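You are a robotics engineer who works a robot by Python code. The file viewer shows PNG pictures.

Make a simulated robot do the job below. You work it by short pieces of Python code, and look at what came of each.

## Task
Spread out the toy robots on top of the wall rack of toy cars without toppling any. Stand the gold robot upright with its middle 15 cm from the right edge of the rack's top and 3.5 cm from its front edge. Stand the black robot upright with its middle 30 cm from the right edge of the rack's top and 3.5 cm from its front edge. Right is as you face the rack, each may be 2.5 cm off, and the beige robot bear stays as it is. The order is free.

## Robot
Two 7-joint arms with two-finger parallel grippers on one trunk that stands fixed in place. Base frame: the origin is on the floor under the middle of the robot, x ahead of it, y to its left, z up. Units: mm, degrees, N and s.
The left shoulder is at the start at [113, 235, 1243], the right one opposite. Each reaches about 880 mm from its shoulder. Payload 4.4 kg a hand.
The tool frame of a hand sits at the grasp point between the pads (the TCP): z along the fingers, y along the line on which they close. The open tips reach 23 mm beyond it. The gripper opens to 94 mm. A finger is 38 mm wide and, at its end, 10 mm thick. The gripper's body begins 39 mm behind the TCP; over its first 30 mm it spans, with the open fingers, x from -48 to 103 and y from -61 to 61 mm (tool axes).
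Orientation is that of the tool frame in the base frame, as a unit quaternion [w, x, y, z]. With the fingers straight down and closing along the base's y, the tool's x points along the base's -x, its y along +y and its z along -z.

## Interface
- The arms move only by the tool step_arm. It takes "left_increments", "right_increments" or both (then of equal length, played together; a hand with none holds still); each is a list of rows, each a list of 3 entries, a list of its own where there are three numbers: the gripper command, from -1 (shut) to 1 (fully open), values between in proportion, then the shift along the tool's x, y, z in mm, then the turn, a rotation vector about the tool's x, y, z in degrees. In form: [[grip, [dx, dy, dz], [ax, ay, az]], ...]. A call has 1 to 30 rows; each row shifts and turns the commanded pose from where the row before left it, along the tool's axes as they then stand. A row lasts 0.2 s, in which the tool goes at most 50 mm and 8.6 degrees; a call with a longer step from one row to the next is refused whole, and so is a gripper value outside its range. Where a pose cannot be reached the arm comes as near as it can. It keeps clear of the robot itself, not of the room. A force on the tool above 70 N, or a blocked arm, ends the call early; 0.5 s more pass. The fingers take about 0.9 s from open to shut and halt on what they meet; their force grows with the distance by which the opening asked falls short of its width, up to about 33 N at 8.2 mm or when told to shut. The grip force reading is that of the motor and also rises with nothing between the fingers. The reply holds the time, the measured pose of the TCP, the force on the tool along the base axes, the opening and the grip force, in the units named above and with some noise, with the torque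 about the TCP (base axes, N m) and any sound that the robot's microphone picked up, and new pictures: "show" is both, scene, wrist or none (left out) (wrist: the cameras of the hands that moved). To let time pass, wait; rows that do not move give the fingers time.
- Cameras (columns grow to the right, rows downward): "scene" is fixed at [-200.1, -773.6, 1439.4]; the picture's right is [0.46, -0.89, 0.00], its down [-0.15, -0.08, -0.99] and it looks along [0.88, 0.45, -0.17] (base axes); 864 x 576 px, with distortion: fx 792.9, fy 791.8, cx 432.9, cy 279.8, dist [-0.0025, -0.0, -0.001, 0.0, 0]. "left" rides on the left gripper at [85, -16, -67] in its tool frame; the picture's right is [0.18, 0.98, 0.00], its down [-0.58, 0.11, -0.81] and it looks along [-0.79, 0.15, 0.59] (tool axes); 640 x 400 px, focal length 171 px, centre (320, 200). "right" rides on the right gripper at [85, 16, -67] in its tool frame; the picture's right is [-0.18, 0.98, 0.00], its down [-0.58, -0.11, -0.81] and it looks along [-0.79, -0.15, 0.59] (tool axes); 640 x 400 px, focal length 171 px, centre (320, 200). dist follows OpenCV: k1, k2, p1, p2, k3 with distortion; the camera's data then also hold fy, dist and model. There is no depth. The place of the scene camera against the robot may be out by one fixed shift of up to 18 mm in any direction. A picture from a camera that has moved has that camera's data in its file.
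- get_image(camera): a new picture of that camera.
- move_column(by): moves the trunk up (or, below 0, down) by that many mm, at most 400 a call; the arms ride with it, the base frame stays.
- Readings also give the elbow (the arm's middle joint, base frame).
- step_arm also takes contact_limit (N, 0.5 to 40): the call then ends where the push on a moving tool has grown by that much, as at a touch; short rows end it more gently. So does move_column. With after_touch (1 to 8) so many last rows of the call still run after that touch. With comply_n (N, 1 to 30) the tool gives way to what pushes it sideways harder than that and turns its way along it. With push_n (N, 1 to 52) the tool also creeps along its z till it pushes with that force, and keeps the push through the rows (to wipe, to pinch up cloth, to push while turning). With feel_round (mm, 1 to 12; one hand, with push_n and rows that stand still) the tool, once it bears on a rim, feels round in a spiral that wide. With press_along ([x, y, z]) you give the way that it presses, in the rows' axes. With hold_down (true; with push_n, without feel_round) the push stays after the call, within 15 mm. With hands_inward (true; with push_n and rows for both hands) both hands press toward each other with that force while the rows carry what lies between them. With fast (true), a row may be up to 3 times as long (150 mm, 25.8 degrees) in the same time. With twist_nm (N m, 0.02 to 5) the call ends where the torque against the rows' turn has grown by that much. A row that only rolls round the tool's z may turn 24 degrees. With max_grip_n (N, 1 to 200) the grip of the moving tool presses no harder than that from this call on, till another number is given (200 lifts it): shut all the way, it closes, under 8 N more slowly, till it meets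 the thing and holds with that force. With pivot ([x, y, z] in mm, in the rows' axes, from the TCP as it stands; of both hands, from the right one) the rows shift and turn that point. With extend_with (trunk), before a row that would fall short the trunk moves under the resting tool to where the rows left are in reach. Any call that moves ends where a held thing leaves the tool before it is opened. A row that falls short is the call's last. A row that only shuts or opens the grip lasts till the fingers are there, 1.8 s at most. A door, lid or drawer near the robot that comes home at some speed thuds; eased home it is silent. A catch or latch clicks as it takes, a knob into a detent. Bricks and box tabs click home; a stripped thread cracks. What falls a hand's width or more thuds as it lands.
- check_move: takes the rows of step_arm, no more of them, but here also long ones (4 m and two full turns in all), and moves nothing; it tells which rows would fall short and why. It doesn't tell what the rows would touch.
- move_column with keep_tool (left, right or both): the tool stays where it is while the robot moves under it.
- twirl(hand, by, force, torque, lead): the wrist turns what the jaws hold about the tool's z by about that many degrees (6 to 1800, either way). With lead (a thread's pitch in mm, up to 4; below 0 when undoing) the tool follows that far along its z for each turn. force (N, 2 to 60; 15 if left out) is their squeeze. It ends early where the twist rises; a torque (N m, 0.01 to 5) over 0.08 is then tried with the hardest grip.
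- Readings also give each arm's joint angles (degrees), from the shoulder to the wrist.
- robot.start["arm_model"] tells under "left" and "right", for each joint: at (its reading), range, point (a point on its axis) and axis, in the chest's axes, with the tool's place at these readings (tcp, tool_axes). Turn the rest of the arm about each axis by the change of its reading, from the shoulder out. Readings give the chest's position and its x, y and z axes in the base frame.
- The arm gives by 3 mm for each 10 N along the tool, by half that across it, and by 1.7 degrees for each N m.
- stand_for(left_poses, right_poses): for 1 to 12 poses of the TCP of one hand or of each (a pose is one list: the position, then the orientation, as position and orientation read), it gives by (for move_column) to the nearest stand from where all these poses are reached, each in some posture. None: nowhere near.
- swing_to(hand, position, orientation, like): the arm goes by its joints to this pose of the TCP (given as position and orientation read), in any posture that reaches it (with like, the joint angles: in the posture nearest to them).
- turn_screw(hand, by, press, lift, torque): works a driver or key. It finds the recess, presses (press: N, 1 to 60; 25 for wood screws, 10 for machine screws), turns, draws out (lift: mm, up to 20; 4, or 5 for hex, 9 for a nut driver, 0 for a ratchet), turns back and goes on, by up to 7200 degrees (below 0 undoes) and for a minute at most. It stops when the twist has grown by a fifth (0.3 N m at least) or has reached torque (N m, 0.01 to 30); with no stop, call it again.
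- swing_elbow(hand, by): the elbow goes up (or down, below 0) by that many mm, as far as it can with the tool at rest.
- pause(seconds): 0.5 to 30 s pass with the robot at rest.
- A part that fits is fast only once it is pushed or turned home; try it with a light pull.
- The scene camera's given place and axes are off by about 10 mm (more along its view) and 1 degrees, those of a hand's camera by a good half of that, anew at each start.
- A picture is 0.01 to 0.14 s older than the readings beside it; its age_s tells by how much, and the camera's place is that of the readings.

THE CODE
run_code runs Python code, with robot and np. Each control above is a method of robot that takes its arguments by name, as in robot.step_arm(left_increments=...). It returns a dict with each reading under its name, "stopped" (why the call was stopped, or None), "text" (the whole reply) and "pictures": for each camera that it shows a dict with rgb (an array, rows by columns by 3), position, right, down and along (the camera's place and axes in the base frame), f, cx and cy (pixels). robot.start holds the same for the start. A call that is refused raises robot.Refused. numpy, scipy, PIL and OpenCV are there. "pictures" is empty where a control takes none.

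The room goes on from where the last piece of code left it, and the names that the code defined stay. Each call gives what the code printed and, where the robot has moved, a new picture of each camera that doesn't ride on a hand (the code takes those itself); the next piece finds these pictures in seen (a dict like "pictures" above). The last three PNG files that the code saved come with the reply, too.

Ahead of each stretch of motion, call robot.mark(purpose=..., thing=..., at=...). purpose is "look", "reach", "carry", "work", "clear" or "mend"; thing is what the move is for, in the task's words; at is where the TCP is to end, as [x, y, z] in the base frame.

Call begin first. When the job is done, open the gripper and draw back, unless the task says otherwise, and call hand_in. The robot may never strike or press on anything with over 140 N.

Request:
begin()

```text
The code runs in /workdir/runs/start0.
t: 0.0
left_position: [386.8, -43.1, 1417.2]
left_orientation: [0.0, -0.001, 1.0, -0.001]
left_contact_force: [-0.4, -0.7, -0.7]
left_ft_torque: [0.0, -0.02, 0.0]
left_grip_width: 93.9
left_finger_force: 0.0
left_joint angles: [125.4, 38.1, -52.0, 99.4, -53.3, 110.1, -77.8]
left_elbow: [427.7, 272.5, 1442.6]
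right_position: [221.2, -319.0, 1473.0]
right_orientation: [0.001, 0.0, 1.0, -0.001]
right_contact_force: [1.0, 0.0, 0.1]
right_ft_torque: [0.05, 0.01, 0.01]
right_grip_width: 94.1
right_finger_force: 0.0
right_joint angles: [60.2, 141.4, 2.1, 115.8, -20.0, 115.2, -141.8]
right_elbow: [-22.4, -498.4, 1462.4]
trunk travel left (down, up): [-224.0, 164.0]
chest position: [69.4, -0.6, 1215.9]
chest axes: [[0.9879, 0.0, -0.1548], [0.0, 1.0, 0.0], [0.1548, 0.0, 0.9879]]
at 0 s; pictures: scene
```

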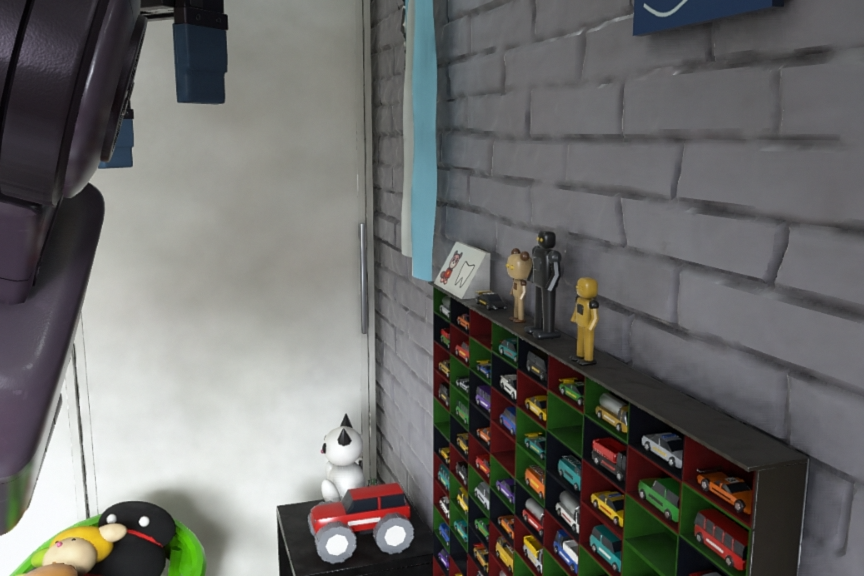

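```python
from PIL import Image
import json
print(robot.start.keys())
print(robot.start['text'])
print(robot.start['arm_model'])
P={}
for c in ['scene','left','right']:
    r=robot.get_image(camera=c)
    p=r['pictures'][c]; P[c]=p
    print(c,{k:v for k,v in p.items() if k!='rgb'})
    im=Image.fromarray(p['rgb'])
    im.resize((im.width*2,im.height*2),Image.LANCZOS).save(c+'.png')
```

```text
dict_keys(['stopped', 'text', 't', 'left_position', 'left_orientation', 'left_contact_force', 'left_ft_torque', 'left_grip_width', 'left_finger_force', 'left_joint angles', 'left_elbow', 'right_position', 'right_orientation', 'right_contact_force', 'right_ft_torque', 'right_grip_width', 'right_finger_force', 'right_joint angles', 'right_elbow', 'trunk travel left (down, up)', 'chest position', 'chest axes', 'pictures', 'arm_model'])
t: 0.0
left_position: [386.8, -43.1, 1417.2]
left_orientation: [0.0, -0.001, 1.0, -0.001]
left_contact_force: [-0.4, -0.7, -0.7]
left_ft_torque: [0.0, -0.02, 0.0]
left_grip_width: 93.9
left_finger_force: 0.0
left_joint angles: [125.4, 38.1, -52.0, 99.4, -53.3, 110.1, -77.8]
left_elbow: [427.7, 272.5, 1442.6]
right_position: [221.2, -319.0, 1473.0]
right_orientation: [0.001, 0.0, 1.0, -0.001]
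right_contact_force: [1.0, 0.0, 0.1]
right_ft_torque: [0.05, 0.01, 0.01]
right_grip_width: 94.1
right_finger_force: 0.0
right_joint angles: [60.2, 141.4, 2.1, 115.8, -20.0, 115.2, -141.8]
right_elbow: [-22.4, -498.4, 1462.4]
trunk travel left (down, up): [-224.0, 164.0]
chest position: [69.4, -0.6, 1215.9]
chest axes: [[0.9879, 0.0, -0.1548], [0.0, 1.0, 0.0], [0.1548, 0.0, 0.9879]]
{'left': {'at': [125.36, 38.14, -52.02, 99.4, -53.35, 110.13, -77.76], 'range': [[-66.0, 170.0], [-23.0, 147.0], [-147.0, 147.0], [2.0, 144.0], [-164.0, 164.0], [-115.0, 115.0], [-172.0, 172.0]], 'point': [[20.0, 170.8, 0.0], [37.8, 234.6, 33.0], [123.4, 255.0, 102.8], [319.0, 274.2, 279.1], [314.6, 173.8, 335.0], [256.1, -41.8, 408.0], [264.6, -41.9, 353.7]], 'axis': [[0.0, -0.9553, -0.2955], [-0.5787, -0.241, 0.7791], [-0.7616, -0.1819, -0.622], [0.6356, -0.3967, -0.6623], [0.249, 0.9174, -0.3105], [0.9657, -0.2108, 0.1517], [-0.1549, 0.0014, 0.9879]], 'slides': [False, False, False, False, False, False, False], 'tcp': [281.2, -42.0, 248.0], 'tool_axes': [[-0.9879, -0.0012, -0.1549], [-0.001, 1.0, -0.0015], [0.1549, -0.0014, -0.9879]]}, 'right': {'at': [60.19, 141.41, 2.14, 115.84, -19.97, 115.16, -141.77], 'range': [[-66.0, 170.0], [-23.0, 147.0], [-147.0, 147.0], [2.0, 144.0], [-164.0, 164.0], [-115.0, 115.0], [-172.0, 172.0]], 'point': [[20.0, -170.8, 0.0], [39.0, -241.5, 10.5], [-15.8, -321.0, 67.9], [-128.8, -497.5, 228.5], [-66.0, -451.7, 313.3], [83.4, -319.9, 437.9], [92.1, -320.0, 383.6]], 'axis': [[0.0, -0.9553, 0.2955], [-0.4972, -0.2564, -0.8289], [-0.488, -0.7073, 0.5115], [-0.7355, 0.6487, 0.1955], [0.6357, 0.561, 0.5302], [-0.6112, 0.7854, -0.0981], [0.1564, -0.0017, -0.9877]], 'slides': [False, False, False, False, False, False, False], 'tcp': [108.8, -320.1, 277.9], 'tool_axes':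 [[-0.9877, -0.0003, -0.1564], [-0.0001, 1.0, -0.0017], [0.1564, -0.0017, -0.9877]]}}
scene {'position': array([-200.1, -773.6, 1439.4]), 'right': array([ 0.4558, -0.8901,  0.    ]), 'down': array([-0.1529, -0.0783, -0.9851]), 'along': array([ 0.8769,  0.449 , -0.1718]), 'f': 792.9, 'cx': 432.9, 'cy': 279.8, 'fy': 791.8, 'dist': array([-0.0025, -0.    , -0.001 ,  0.    ,  0.    ]), 'model': 'radial', 'age_s': 0.02}
left {'position': array([ 299.9,  -56.4, 1484.3]), 'right': array([-0.1852,  0.9827, -0.0028]), 'down': array([0.5814, 0.1119, 0.8059]), 'along': array([ 0.7923,  0.1476, -0.5921]), 'f': 170.7, 'cx': 320.0, 'cy': 200.0, 'age_s': 0.019}
right {'position': array([ 135.3, -303.8, 1541.5]), 'right': array([ 0.1844,  0.9829, -0.0019]), 'down': array([ 0.5798, -0.1072,  0.8076]), 'along': array([ 0.7936, -0.1501, -0.5897]), 'f': 170.7, 'cx': 320.0, 'cy': 200.0, 'age_s': 0.032}
at 0 s; pictures: scene.png, left.png, right.png
```

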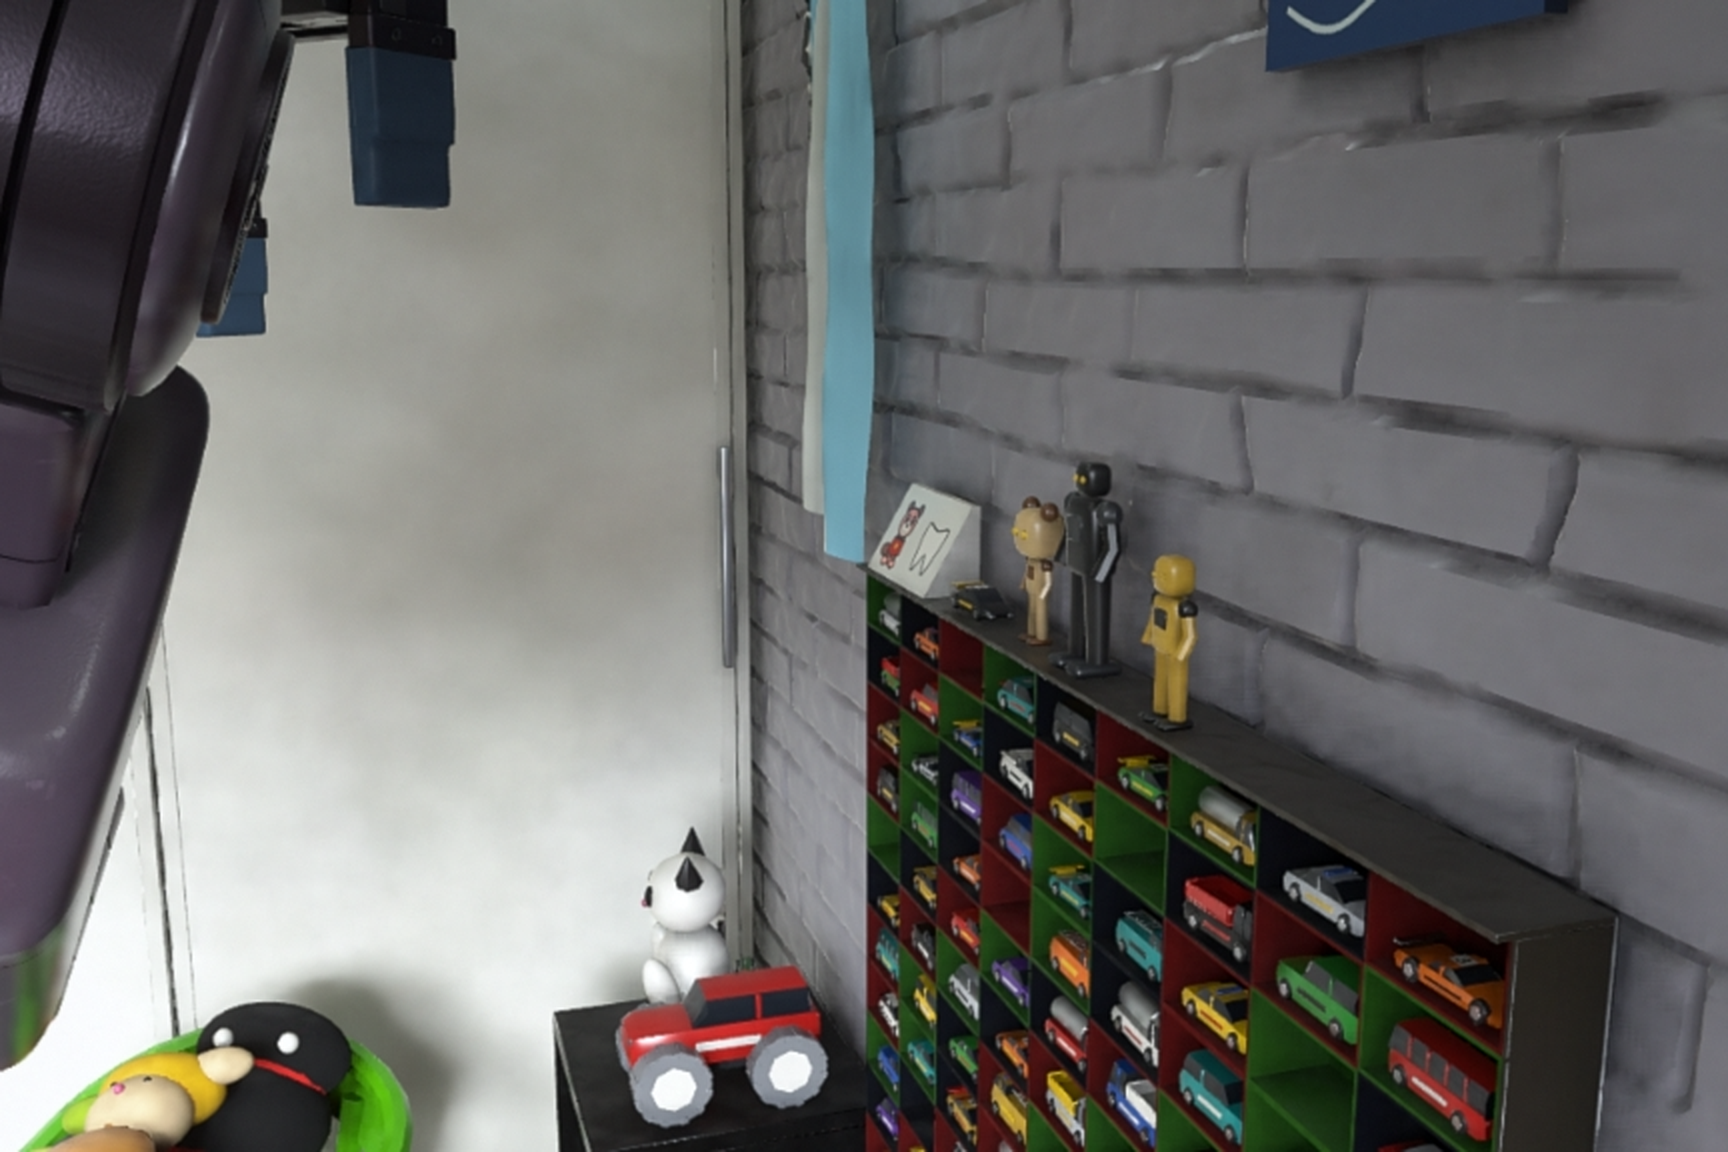

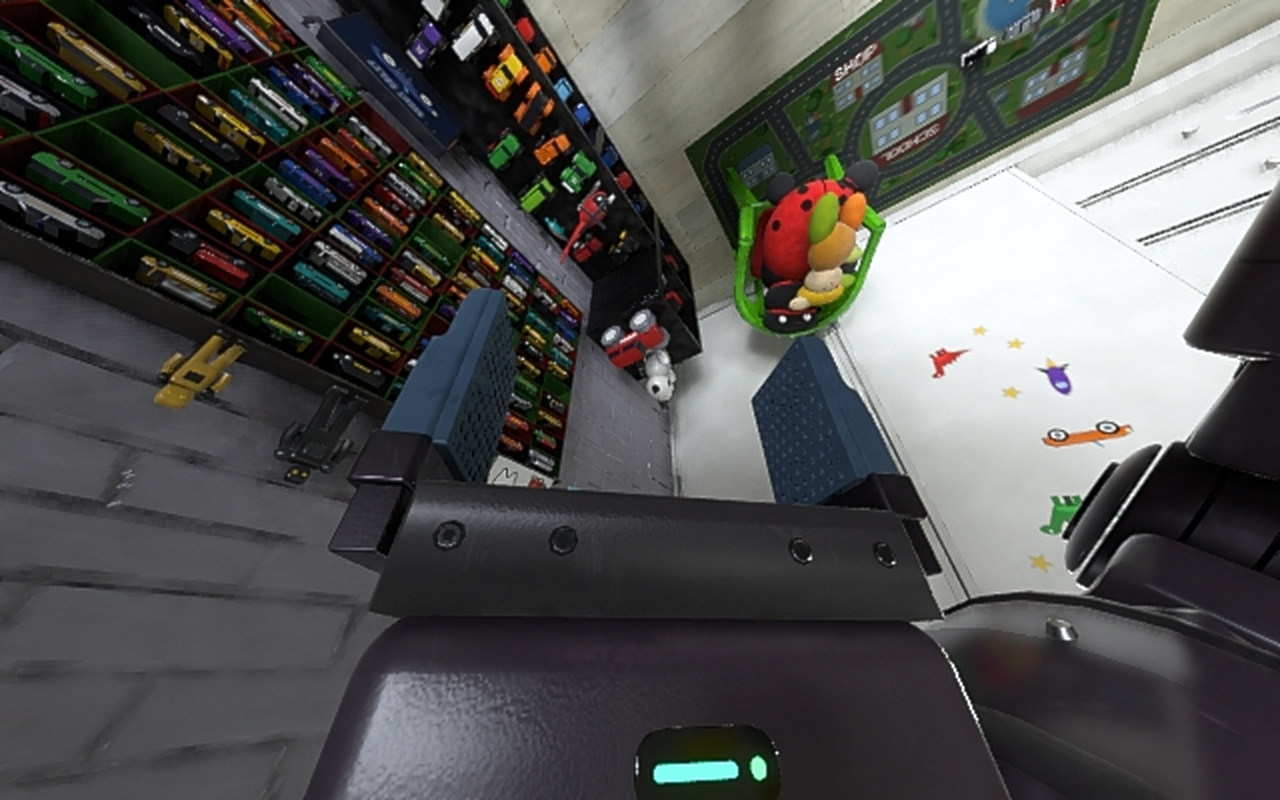

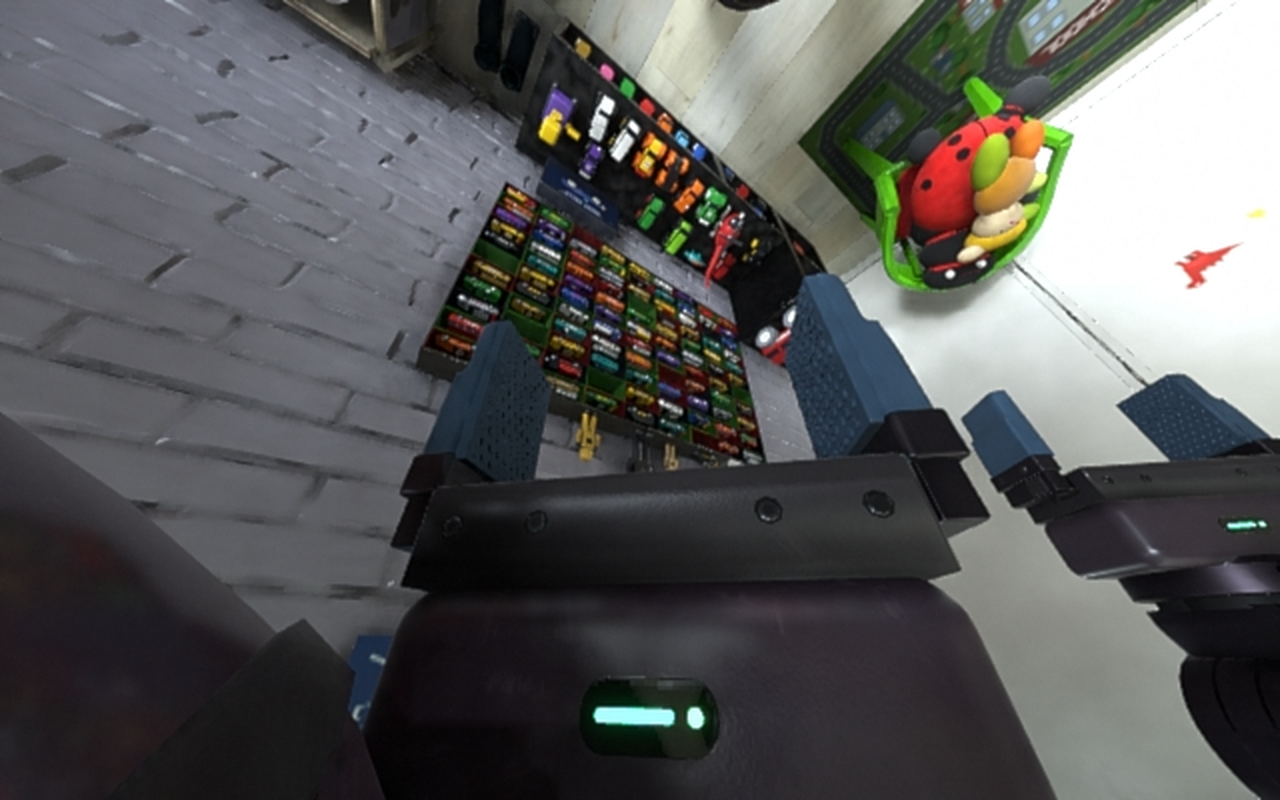

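```python
import cv2
from PIL import ImageDraw
def crop(p,box,s,name,grid=10,gain=1.0,gamma=1.0,pts=None):
    x0,y0,x1,y1=box
    a=p['rgb'][y0:y1,x0:x1].astype(float)/255
    a=np.clip(a*gain,0,1)**gamma
    im=Image.fromarray((a*255).astype(np.uint8)).resize(((x1-x0)*s,(y1-y0)*s),Image.BICUBIC)
    d=ImageDraw.Draw(im)
    for x in range((x0//grid+1)*grid,x1,grid):
        X=(x-x0+0.5)*s; d.line([X,0,X,8],fill=(255,255,0)); d.text((X+2,8),str(x),fill=(255,255,0))
    for y in range((y0//grid+1)*grid,y1,grid):
        Y=(y-y0+0.5)*s; d.line([0,Y,8,Y],fill=(255,255,0)); d.text((10,Y-5),str(y),fill=(255,255,0))
    for x in range((x0//grid+1)*grid,x1,grid):
        for y in range((y0//grid+1)*grid,y1,grid):
            X=(x-x0+0.5)*s;Y=(y-y0+0.5)*s; d.point([X,Y],fill=(0,255,255))
    if pts is not None:
        for u,v in pts:
            X=(u-x0+0.5)*s;Y=(v-y0+0.5)*s; d.ellipse([X-3,Y-3,X+3,Y+3],outline=(255,0,255))
    im.save(name)
crop(P['scene'],(470,210,650,390),7,'a.png',gamma=0.7)
crop(P['left'],(50,140,230,260),8,'b.png',gamma=0.6)
crop(P['right'],(195,150,400,250),8,'c.png',gamma=0.6)
```

```text
at 0 s; pictures: a.png, b.png, c.png
```

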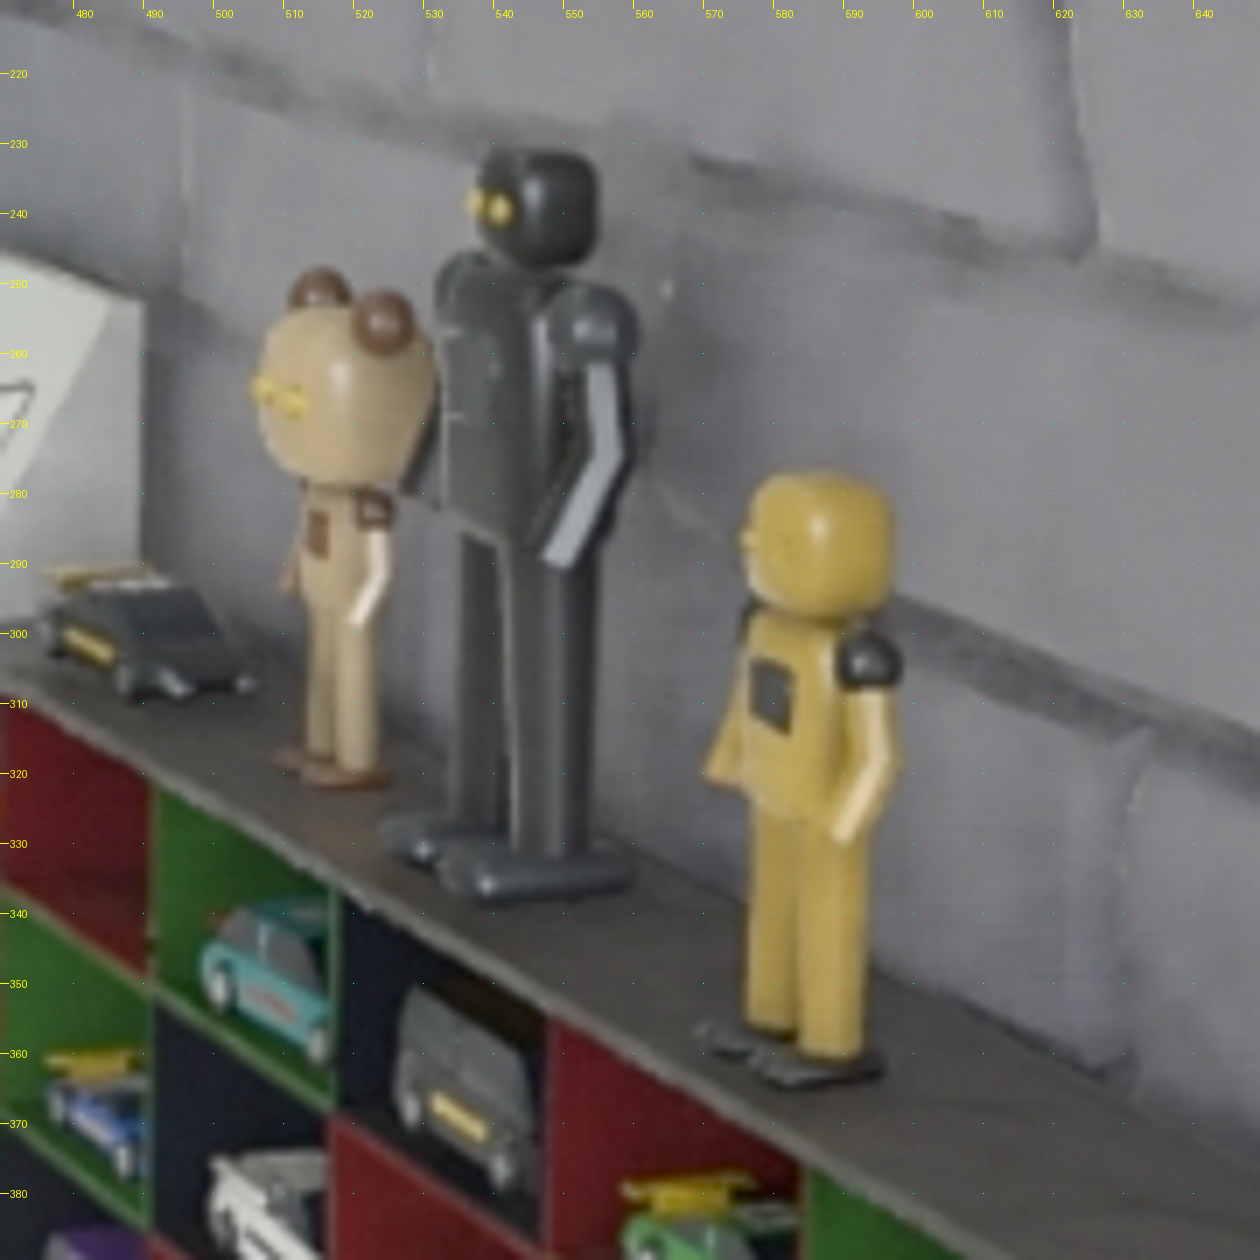

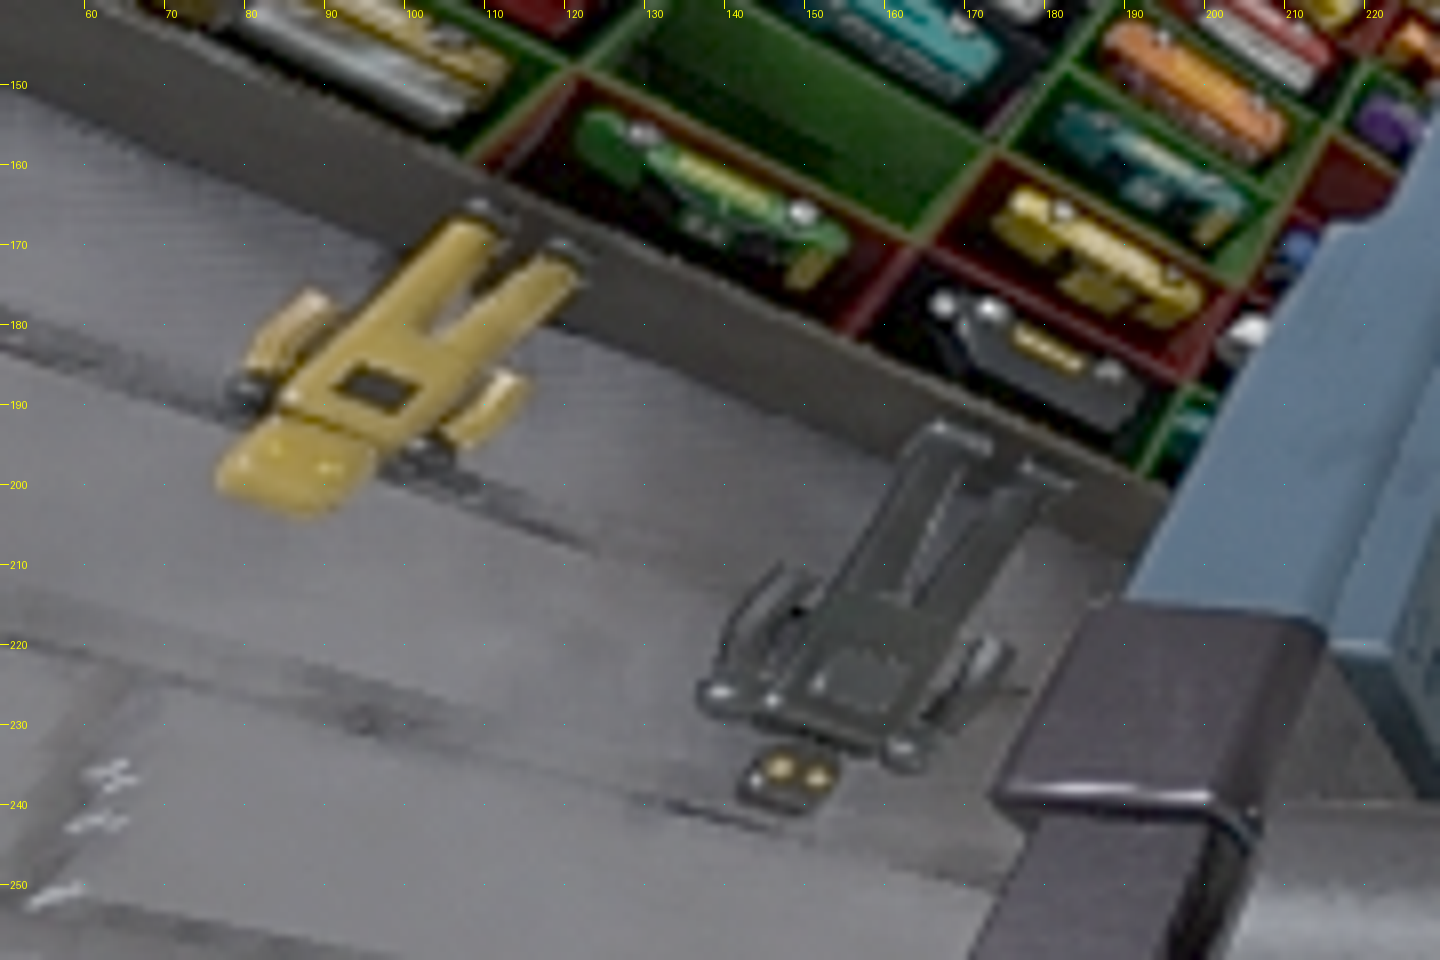

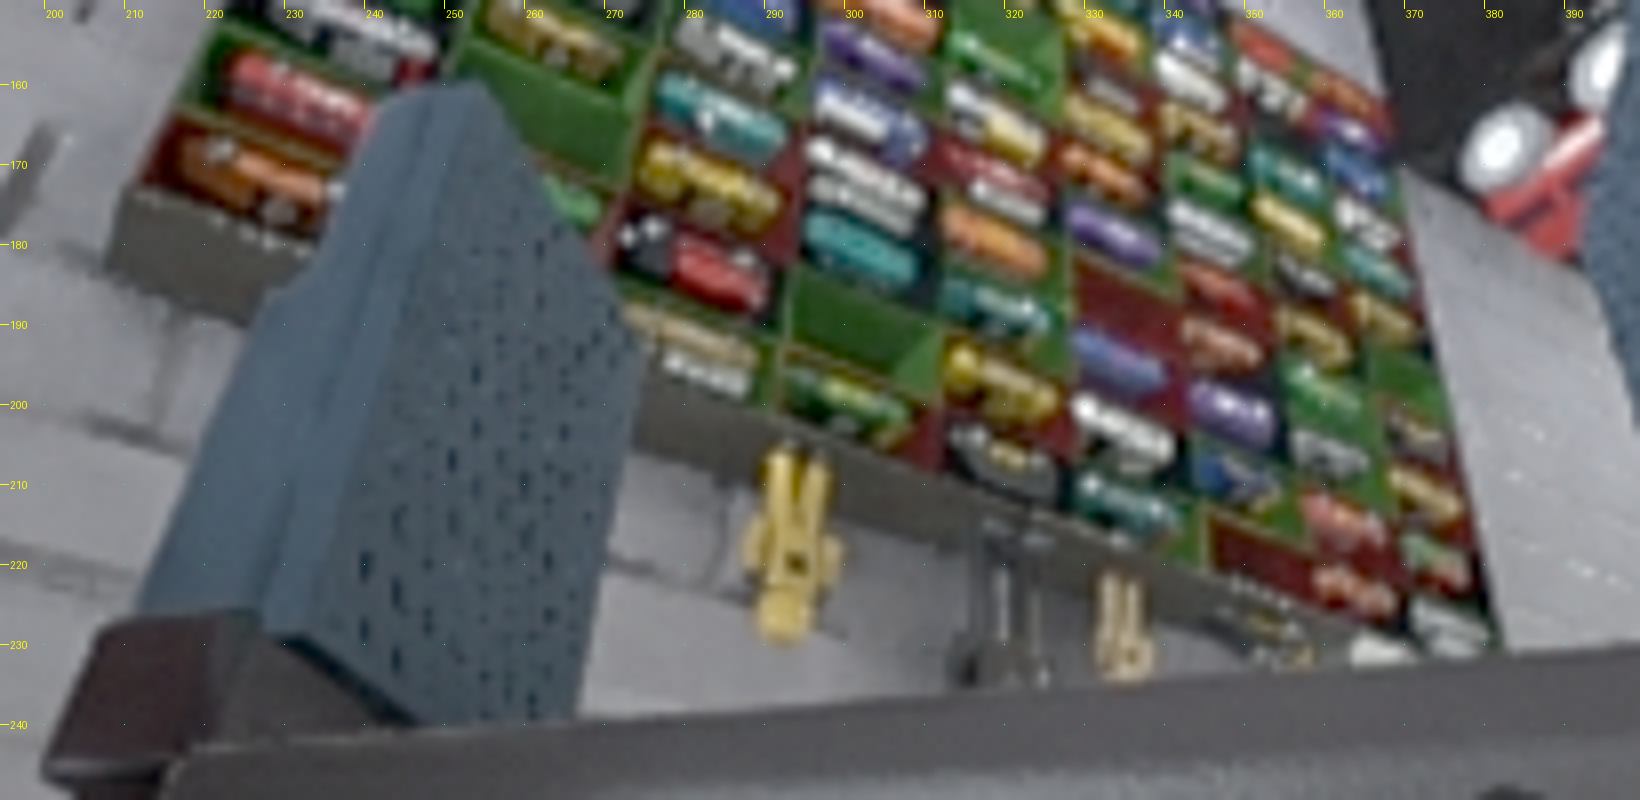

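```python
def ray(p,u,v):
    d=p['along']+p['right']*(u-p['cx'])/p['f']+p['down']*(v-p['cy'])/p.get('fy',p['f'])
    return np.array(p['position'],float),d/np.linalg.norm(d)
def proj(p,X):
    d=np.array(X,float)-p['position']; z=d@p['along']
    return np.stack([p['cx']+p['f']*(d@p['right'])/z,p['cy']+p.get('fy',p['f'])*(d@p['down'])/z],-1)
def tri(obs):
    A=np.zeros((3,3));b=np.zeros(3)
    for p,u,v in obs:
        o,d=ray(p,u,v);M=np.eye(3)-np.outer(d,d);A+=M;b+=M@o
    X=np.linalg.solve(A,b)
    return X.round(1),[ (proj(p,X)-[u,v]).round(1) for p,u,v in obs]
def onz(p,u,v,z):
    o,d=ray(p,u,v);return o+d*(z-o[2])/d[2]
S,L,R=P['scene'],P['left'],P['right']
print('gold head',tri([(S,586.7,287.3),(L,86,198),(R,292.3,226.5)]))
print('gold chest',tri([(S,579.6,309),(L,96.3,188),(R,294,219.6)]))
print('black head',tri([(S,546.3,239.3),(L,148,237)]))
print('FR corner',tri([(S,750,468),(R,210,172.5)]))
print('BR corner',tri([(S,808,458),(R,207,183.5)]))
print('div 3/4',tri([(S,584.3,375),(L,107.5,160),(R,291.3,201)]))
print('div 4/5',tri([(S,548,354.5),(L,155,181.5),(R,311.5,208.5)]))
print('div 5/6',tri([(S,517.7,336.5),(L,191.7,198.5),(R,329,214)]))
crop(S,(660,400,840,576),7,'a.png',gamma=0.6)
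crop(S,(420,270,690,500),5,'b.png',gamma=0.6)
crop(L,(0,30,200,200),7,'c.png',gamma=0.55)
```

```text
gold head (array([ 690.1, -514.1, 1257.7]), [array([-4.5, 11.7]), array([-2.9, -1.2]), array([-0. ,  4.2])])
gold chest (array([ 684.4, -507.8, 1232.2]), [array([-4.8, 11.7]), array([-2.9, -1.3]), array([0. , 4.2])])
black head (array([ 801.1, -428.1, 1304. ]), [array([-1.7,  5.4]), array([-2. ,  2.7])])
FR corner (array([ 450.5, -719.4, 1168.6]), [array([-10.1,  13.2]), array([-2.1,  3.8])])
BR corner (array([ 491. , -761.2, 1170.7]), [array([-8.6, 12. ]), array([-1.9,  3.3])])
div 3/4 (array([ 665.9, -520.2, 1158.5]), [array([-5.8, 11.8]), array([-2.8, -1.9]), array([0. , 4.4])])
div 4/5 (array([ 733.8, -452.7, 1157.8]), [array([-5.3, 11. ]), array([-2.3, -1.2]), array([0.2, 4. ])])
div 5/6 (array([ 800.6, -385.3, 1156.7]), [array([-5.2, 11.7]), array([-2.4, -1.6]), array([0.6, 4.6])])
at 0 s; pictures: a.png, b.png, c.png
```

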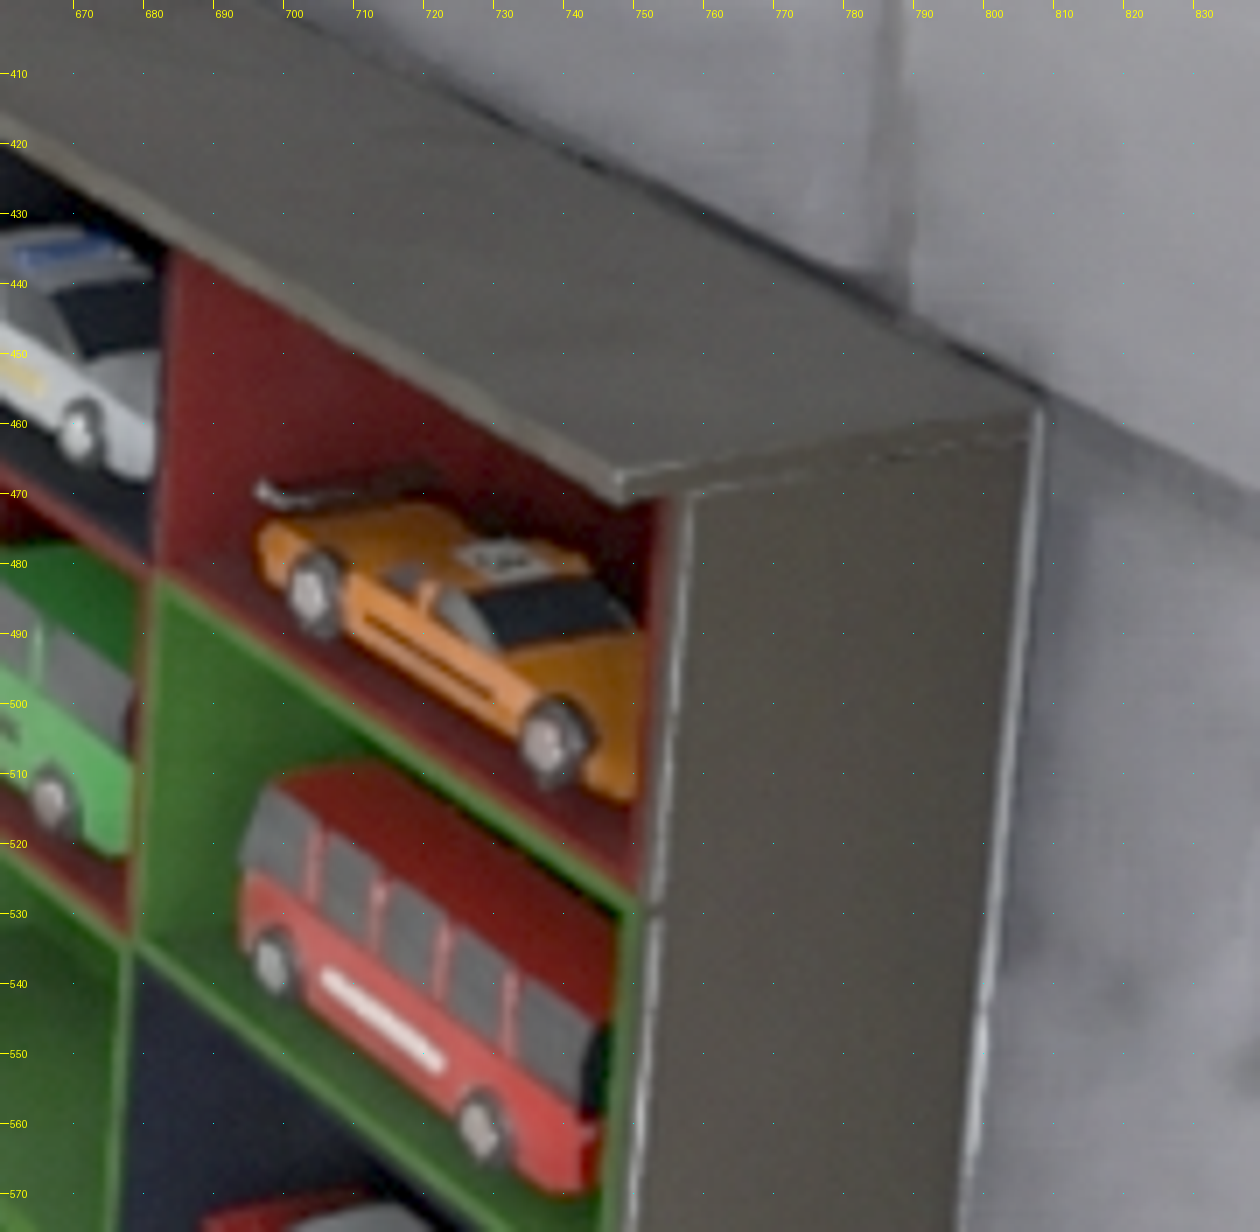

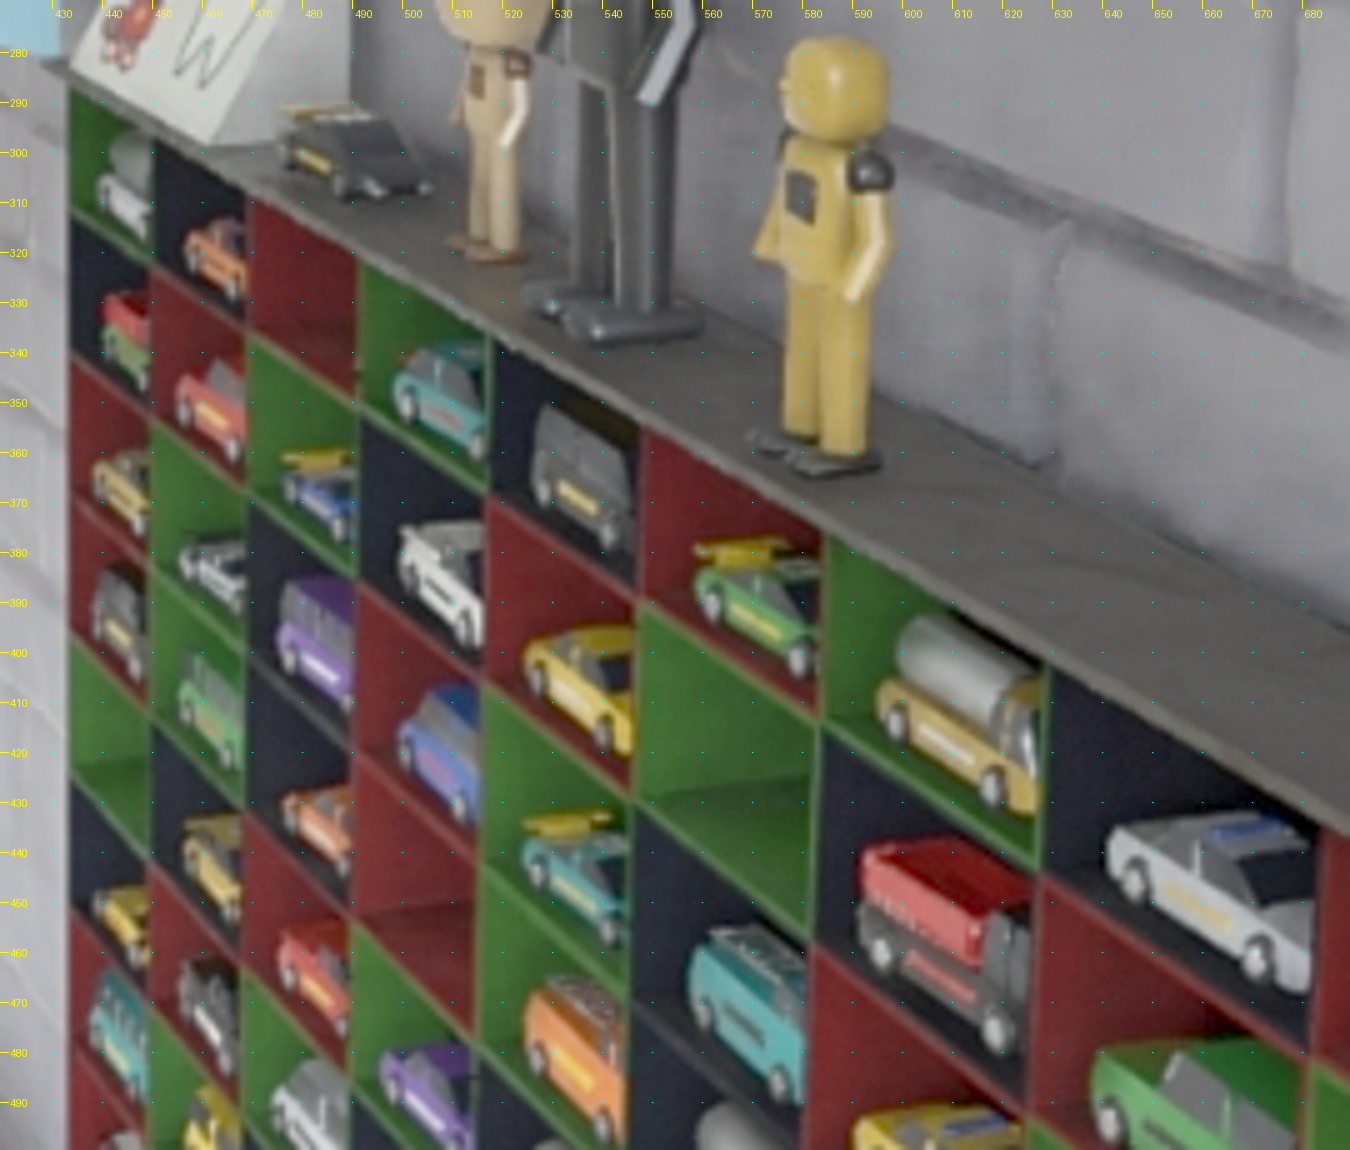

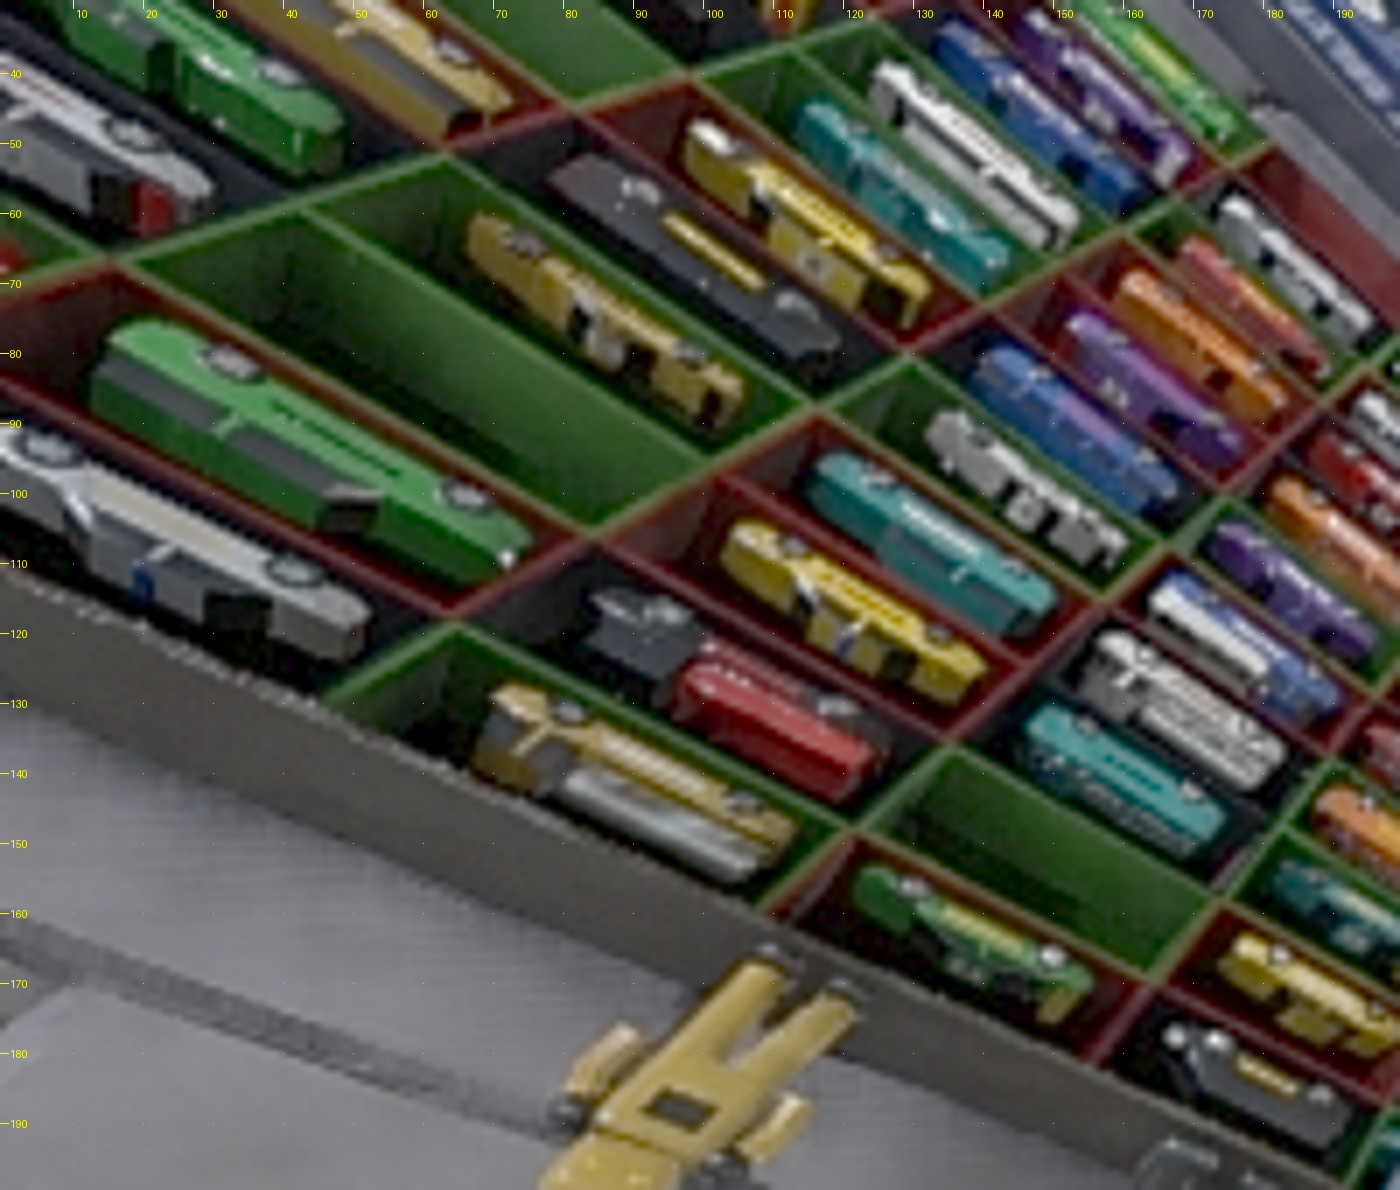

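```python
from scipy.spatial.transform import Rotation as Rot
from scipy.optimize import least_squares
def q2R(q): return Rot.from_quat([q[1],q[2],q[3],q[0]]).as_matrix()
def R2q(M):
    q=Rot.from_matrix(M).as_quat(); return [q[3],q[0],q[1],q[2]]
st=robot.start
pts=[]
for h in ['left','right']:
    T=np.array(st[h+'_position']);M=q2R(st[h+'_orientation'])
    for sy in (-1,1):
        for x in (-19,19):
            for y in (47,57):
                X=T+M@np.array([x,sy*y,23]); pts.append(proj(S,X)); print(h,sy,x,y,proj(S,X).round(1))
crop(S,(80,0,260,190),7,'a.png',gamma=0.6,pts=pts)
pts=[]
for h in ['left','right']:
    T=np.array(st[h+'_position']);M=q2R(st[h+'_orientation'])
    for sy in (-1,1):
        for x in (-19,19):
            for y in (47,57):
                X=T+M@np.array([x,sy*y,23]); pts.append(proj(R,X))
crop(R,(195,80,400,250),8,'b.png',gamma=0.6,pts=pts)
crop(R,(380,120,640,270),6,'c.png',gamma=0.7,pts=pts)
```

```text
left -1 -19 47 [121.6 184.6]
left -1 -19 57 [128.3 184.8]
left -1 19 47 [ 92.  186.3]
left -1 19 57 [ 98.8 186.6]
left 1 -19 47 [ 61.6 182.7]
left 1 -19 57 [ 55.5 182.5]
left 1 19 47 [ 31.1 184.3]
left 1 19 57 [ 24.9 184.1]
right -1 -19 47 [206.4 126.5]
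right -1 -19 57 [217.1 126.4]
right -1 19 47 [166.5 125.7]
right -1 19 57 [177.6 125.5]
right 1 -19 47 [113.3 127.8]
right 1 -19 57 [104.1 128. ]
right 1 19 47 [ 70.9 127.1]
right 1 19 57 [ 61.6 127.3]
at 0 s; pictures: a.png, b.png, c.png
```

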